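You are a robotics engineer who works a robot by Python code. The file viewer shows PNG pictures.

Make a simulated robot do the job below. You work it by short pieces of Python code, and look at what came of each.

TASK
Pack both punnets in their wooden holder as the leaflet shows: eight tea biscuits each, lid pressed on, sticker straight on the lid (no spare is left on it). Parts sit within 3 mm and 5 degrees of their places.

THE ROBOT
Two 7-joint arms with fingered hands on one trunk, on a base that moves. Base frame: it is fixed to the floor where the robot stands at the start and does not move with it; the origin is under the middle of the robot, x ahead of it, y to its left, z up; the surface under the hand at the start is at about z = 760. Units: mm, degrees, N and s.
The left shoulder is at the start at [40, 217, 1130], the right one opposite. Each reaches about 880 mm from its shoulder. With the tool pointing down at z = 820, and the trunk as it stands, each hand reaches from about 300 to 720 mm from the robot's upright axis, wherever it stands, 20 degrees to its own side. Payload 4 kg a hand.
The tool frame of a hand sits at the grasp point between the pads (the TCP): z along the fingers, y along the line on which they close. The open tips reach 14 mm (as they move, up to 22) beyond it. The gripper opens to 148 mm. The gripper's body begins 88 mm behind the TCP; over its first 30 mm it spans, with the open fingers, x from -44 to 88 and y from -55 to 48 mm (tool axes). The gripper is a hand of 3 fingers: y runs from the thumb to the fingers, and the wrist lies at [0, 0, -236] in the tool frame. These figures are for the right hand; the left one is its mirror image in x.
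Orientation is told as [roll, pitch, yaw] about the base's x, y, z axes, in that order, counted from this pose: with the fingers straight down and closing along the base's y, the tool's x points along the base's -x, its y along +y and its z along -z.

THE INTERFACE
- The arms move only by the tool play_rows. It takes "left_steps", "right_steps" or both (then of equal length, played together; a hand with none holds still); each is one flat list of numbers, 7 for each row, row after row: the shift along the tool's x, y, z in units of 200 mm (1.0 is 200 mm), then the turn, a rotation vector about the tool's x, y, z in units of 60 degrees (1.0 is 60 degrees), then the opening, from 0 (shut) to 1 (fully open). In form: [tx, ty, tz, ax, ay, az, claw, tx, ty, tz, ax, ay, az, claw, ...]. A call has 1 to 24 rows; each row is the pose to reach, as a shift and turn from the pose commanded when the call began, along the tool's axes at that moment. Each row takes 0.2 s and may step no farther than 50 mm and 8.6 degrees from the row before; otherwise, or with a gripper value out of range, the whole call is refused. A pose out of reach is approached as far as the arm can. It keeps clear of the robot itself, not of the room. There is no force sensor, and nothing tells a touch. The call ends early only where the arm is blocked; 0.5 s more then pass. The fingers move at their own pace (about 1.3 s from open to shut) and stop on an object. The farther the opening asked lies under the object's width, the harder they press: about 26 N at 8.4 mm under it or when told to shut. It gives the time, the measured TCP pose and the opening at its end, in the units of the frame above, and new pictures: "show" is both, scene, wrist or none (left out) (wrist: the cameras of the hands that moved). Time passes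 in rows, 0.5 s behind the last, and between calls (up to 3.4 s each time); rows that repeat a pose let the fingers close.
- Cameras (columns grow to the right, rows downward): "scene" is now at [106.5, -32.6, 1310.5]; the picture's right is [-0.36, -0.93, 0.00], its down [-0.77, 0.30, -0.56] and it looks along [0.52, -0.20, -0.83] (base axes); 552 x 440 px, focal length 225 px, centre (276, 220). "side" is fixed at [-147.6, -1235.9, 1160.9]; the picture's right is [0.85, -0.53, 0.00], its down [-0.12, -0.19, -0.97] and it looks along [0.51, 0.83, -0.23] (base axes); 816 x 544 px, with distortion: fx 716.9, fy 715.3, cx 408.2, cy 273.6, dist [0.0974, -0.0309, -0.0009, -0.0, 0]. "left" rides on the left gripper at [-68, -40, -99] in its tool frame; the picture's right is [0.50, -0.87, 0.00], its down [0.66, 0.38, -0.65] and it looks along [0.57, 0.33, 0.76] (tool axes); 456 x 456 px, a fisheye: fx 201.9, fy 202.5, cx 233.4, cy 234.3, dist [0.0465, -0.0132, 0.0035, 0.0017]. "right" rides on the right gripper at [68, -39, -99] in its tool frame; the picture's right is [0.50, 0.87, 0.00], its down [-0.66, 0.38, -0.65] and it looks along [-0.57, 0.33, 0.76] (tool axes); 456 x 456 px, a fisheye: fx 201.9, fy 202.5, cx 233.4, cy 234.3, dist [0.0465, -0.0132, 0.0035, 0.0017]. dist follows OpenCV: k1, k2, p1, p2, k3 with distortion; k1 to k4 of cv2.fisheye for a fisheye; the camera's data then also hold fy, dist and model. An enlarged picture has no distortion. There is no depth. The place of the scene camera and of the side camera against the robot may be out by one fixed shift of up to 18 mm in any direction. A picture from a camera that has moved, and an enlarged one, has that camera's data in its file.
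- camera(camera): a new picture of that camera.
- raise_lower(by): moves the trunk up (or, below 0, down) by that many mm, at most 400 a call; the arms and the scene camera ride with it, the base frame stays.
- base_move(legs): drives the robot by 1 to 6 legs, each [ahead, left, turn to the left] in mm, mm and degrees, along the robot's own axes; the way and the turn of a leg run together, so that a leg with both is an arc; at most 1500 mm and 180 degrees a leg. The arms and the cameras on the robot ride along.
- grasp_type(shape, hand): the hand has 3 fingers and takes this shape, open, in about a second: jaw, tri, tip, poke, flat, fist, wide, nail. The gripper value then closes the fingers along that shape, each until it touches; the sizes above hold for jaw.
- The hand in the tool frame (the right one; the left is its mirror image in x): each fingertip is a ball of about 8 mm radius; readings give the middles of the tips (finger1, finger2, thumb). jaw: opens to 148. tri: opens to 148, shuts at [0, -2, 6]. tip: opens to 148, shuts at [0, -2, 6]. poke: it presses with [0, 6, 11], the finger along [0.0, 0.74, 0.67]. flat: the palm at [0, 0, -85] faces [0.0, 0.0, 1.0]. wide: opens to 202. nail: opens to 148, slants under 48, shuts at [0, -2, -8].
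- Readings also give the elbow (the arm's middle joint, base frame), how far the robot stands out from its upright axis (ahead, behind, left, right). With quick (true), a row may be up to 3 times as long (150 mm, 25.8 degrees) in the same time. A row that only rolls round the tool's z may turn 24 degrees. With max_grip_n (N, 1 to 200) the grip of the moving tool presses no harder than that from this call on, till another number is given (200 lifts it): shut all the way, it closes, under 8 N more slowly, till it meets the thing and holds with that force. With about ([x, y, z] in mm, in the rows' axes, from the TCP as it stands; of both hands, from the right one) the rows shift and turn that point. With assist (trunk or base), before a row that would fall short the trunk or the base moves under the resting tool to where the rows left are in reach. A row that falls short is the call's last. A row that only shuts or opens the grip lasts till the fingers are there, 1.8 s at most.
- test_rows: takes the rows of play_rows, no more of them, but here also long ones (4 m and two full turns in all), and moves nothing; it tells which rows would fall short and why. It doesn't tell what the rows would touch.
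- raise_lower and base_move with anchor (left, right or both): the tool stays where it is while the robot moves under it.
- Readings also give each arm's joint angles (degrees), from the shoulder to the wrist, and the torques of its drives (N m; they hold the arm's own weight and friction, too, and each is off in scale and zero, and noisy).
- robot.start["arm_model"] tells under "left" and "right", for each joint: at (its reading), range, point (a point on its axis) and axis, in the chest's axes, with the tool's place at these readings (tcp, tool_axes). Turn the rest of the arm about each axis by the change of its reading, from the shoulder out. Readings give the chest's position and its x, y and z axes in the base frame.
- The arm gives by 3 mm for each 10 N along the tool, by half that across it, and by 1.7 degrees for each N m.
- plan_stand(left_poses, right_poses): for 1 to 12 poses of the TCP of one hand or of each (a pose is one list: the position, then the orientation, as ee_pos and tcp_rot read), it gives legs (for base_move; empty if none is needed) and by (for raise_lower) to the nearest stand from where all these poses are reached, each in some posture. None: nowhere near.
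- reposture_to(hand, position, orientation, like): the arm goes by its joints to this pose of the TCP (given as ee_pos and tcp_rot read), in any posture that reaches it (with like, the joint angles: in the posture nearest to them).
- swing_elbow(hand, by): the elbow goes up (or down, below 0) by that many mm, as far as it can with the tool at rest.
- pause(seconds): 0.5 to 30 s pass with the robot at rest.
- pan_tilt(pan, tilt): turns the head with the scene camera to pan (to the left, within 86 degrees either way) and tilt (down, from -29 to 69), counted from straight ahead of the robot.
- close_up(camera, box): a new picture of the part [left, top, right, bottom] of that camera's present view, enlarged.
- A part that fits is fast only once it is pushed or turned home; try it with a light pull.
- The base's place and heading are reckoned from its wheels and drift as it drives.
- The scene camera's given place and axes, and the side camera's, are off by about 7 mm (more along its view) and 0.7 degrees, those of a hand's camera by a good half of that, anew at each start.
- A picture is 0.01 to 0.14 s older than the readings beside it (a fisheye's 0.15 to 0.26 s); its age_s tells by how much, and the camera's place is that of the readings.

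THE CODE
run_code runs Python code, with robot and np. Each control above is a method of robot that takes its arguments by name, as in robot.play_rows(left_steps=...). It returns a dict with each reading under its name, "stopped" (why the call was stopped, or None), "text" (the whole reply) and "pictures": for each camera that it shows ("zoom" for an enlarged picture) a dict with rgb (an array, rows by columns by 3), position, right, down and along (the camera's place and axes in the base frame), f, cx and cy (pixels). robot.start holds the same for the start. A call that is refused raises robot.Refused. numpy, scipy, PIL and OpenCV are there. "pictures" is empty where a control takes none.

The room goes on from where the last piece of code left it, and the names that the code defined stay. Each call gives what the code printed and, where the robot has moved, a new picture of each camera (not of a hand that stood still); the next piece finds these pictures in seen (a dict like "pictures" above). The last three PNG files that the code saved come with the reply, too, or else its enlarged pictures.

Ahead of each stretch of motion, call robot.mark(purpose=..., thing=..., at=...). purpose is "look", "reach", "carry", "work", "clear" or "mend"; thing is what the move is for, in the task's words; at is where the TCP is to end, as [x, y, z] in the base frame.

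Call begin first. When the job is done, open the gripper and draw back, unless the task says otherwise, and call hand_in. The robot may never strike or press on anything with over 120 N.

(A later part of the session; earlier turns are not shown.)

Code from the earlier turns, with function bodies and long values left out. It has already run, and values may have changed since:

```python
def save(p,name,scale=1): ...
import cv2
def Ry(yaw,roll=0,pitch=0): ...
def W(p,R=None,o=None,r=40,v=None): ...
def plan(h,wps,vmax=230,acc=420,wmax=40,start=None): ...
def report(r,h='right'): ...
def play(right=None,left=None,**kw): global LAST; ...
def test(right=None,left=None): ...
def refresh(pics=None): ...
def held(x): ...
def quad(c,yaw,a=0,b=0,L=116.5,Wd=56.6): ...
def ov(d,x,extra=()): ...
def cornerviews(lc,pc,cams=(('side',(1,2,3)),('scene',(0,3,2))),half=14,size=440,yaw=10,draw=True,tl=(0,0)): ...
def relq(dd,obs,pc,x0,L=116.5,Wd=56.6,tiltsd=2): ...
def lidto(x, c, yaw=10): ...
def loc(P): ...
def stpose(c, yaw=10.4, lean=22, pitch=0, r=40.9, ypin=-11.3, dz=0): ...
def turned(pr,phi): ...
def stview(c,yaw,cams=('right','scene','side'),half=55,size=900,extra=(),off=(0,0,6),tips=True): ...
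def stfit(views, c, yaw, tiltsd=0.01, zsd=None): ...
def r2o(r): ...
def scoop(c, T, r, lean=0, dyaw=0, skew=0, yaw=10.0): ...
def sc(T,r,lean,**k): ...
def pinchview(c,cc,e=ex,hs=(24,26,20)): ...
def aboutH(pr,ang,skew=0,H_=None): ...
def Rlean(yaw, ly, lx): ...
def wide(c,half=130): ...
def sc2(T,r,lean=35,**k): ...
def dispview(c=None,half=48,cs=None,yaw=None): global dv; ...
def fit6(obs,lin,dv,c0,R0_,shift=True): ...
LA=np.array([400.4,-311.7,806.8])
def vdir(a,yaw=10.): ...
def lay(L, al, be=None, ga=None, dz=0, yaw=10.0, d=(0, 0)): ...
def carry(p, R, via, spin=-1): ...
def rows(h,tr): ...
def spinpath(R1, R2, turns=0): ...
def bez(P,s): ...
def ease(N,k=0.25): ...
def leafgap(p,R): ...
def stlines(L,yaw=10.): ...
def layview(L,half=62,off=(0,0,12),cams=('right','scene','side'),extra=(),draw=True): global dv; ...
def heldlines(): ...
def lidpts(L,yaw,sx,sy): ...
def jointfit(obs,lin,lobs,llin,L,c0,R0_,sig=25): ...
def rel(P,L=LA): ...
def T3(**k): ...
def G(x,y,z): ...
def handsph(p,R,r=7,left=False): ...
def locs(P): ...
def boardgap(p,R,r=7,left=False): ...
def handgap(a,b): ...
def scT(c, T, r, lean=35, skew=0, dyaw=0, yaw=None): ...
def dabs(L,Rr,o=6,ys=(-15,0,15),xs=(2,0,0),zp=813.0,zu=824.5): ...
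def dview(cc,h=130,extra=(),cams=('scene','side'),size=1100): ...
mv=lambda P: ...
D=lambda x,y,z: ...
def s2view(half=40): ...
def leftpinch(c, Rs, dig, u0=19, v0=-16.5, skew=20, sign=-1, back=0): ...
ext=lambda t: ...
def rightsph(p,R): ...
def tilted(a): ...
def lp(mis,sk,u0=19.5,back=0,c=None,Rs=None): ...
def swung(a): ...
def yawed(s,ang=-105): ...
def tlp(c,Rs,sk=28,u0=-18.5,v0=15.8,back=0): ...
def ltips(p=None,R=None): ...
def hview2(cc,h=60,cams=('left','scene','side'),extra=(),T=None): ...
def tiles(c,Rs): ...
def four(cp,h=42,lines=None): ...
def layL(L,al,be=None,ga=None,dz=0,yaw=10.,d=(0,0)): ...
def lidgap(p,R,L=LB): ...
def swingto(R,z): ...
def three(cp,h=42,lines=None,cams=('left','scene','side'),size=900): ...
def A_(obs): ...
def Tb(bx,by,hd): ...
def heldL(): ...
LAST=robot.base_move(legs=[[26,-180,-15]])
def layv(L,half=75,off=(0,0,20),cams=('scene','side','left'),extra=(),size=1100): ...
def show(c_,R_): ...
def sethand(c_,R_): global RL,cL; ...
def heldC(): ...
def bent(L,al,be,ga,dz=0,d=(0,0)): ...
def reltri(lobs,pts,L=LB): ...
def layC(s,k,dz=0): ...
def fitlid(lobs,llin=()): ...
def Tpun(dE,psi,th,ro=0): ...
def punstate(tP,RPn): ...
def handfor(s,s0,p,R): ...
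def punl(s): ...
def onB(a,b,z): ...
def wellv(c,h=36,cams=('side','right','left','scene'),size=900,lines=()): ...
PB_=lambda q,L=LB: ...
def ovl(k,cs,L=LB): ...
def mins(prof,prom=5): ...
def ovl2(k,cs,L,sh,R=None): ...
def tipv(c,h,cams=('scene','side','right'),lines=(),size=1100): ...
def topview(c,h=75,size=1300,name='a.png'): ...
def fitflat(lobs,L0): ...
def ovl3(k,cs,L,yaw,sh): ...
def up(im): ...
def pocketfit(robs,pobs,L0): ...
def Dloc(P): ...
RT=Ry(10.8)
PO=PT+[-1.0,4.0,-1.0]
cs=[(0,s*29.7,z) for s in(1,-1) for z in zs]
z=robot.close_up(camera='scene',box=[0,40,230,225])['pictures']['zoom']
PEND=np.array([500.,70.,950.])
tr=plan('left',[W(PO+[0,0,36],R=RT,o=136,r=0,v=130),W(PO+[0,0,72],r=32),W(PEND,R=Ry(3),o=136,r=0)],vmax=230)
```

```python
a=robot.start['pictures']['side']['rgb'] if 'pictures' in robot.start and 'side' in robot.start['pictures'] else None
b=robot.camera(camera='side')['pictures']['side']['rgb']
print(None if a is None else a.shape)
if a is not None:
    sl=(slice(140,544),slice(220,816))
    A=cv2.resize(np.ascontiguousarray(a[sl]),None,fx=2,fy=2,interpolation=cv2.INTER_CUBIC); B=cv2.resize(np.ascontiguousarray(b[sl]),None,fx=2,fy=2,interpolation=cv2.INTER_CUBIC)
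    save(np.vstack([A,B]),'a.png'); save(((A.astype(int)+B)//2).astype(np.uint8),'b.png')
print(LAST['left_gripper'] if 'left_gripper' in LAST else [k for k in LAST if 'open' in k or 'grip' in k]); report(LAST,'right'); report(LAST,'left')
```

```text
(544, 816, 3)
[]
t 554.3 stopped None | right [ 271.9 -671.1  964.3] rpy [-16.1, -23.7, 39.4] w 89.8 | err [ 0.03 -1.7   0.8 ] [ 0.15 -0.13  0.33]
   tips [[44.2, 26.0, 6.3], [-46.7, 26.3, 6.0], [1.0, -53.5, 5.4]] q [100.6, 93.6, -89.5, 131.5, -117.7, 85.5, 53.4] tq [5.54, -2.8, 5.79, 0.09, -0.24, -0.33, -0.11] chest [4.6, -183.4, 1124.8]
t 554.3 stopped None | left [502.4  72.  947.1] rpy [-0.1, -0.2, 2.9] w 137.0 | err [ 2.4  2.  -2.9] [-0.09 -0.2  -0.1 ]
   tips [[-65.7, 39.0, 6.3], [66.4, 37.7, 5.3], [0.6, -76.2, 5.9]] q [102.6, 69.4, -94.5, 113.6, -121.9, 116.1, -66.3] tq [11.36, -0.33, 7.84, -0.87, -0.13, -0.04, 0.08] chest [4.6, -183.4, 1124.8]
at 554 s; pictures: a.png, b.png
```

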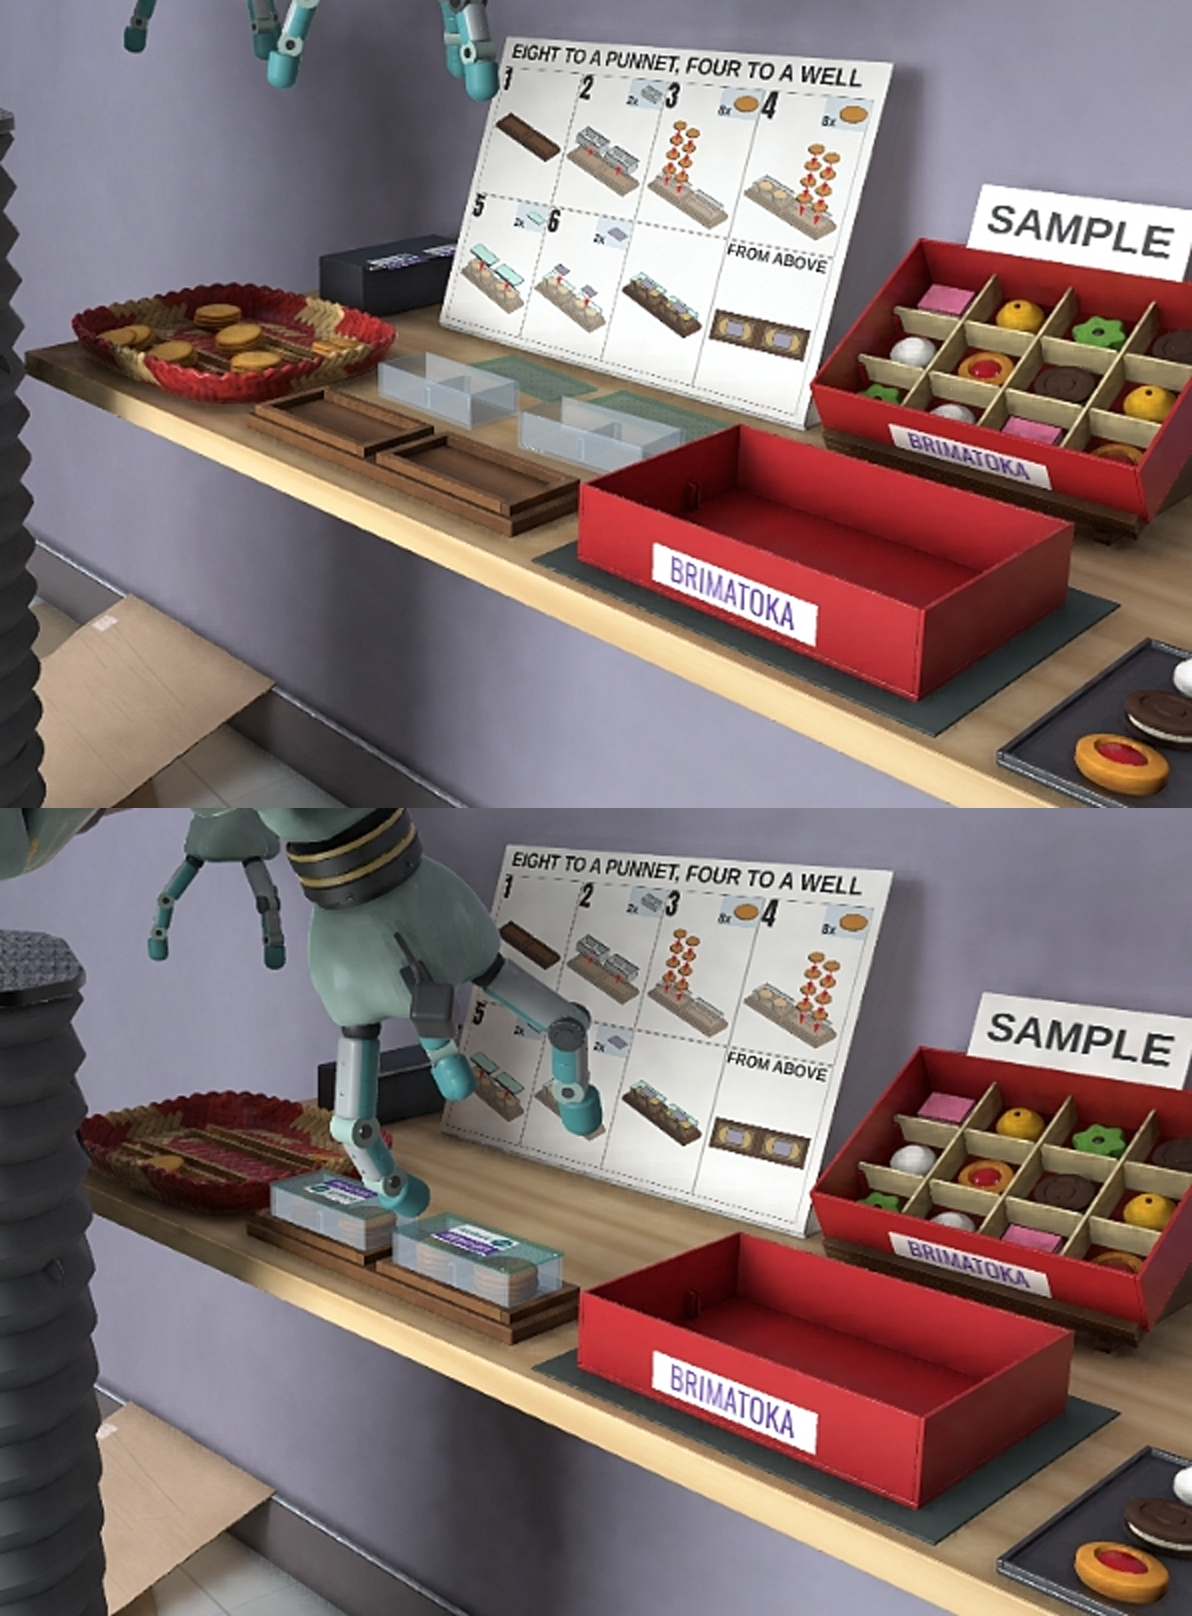

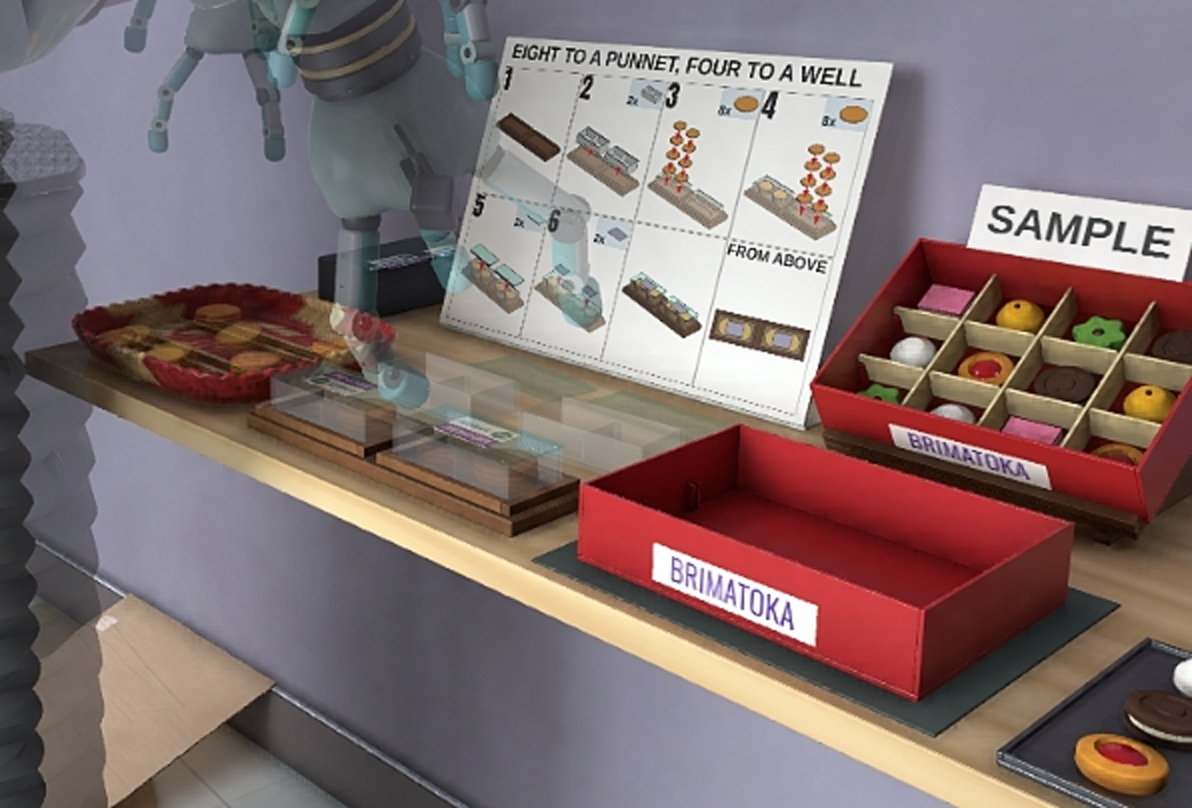

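Request:
hand_in()

```text
Handed in.
```

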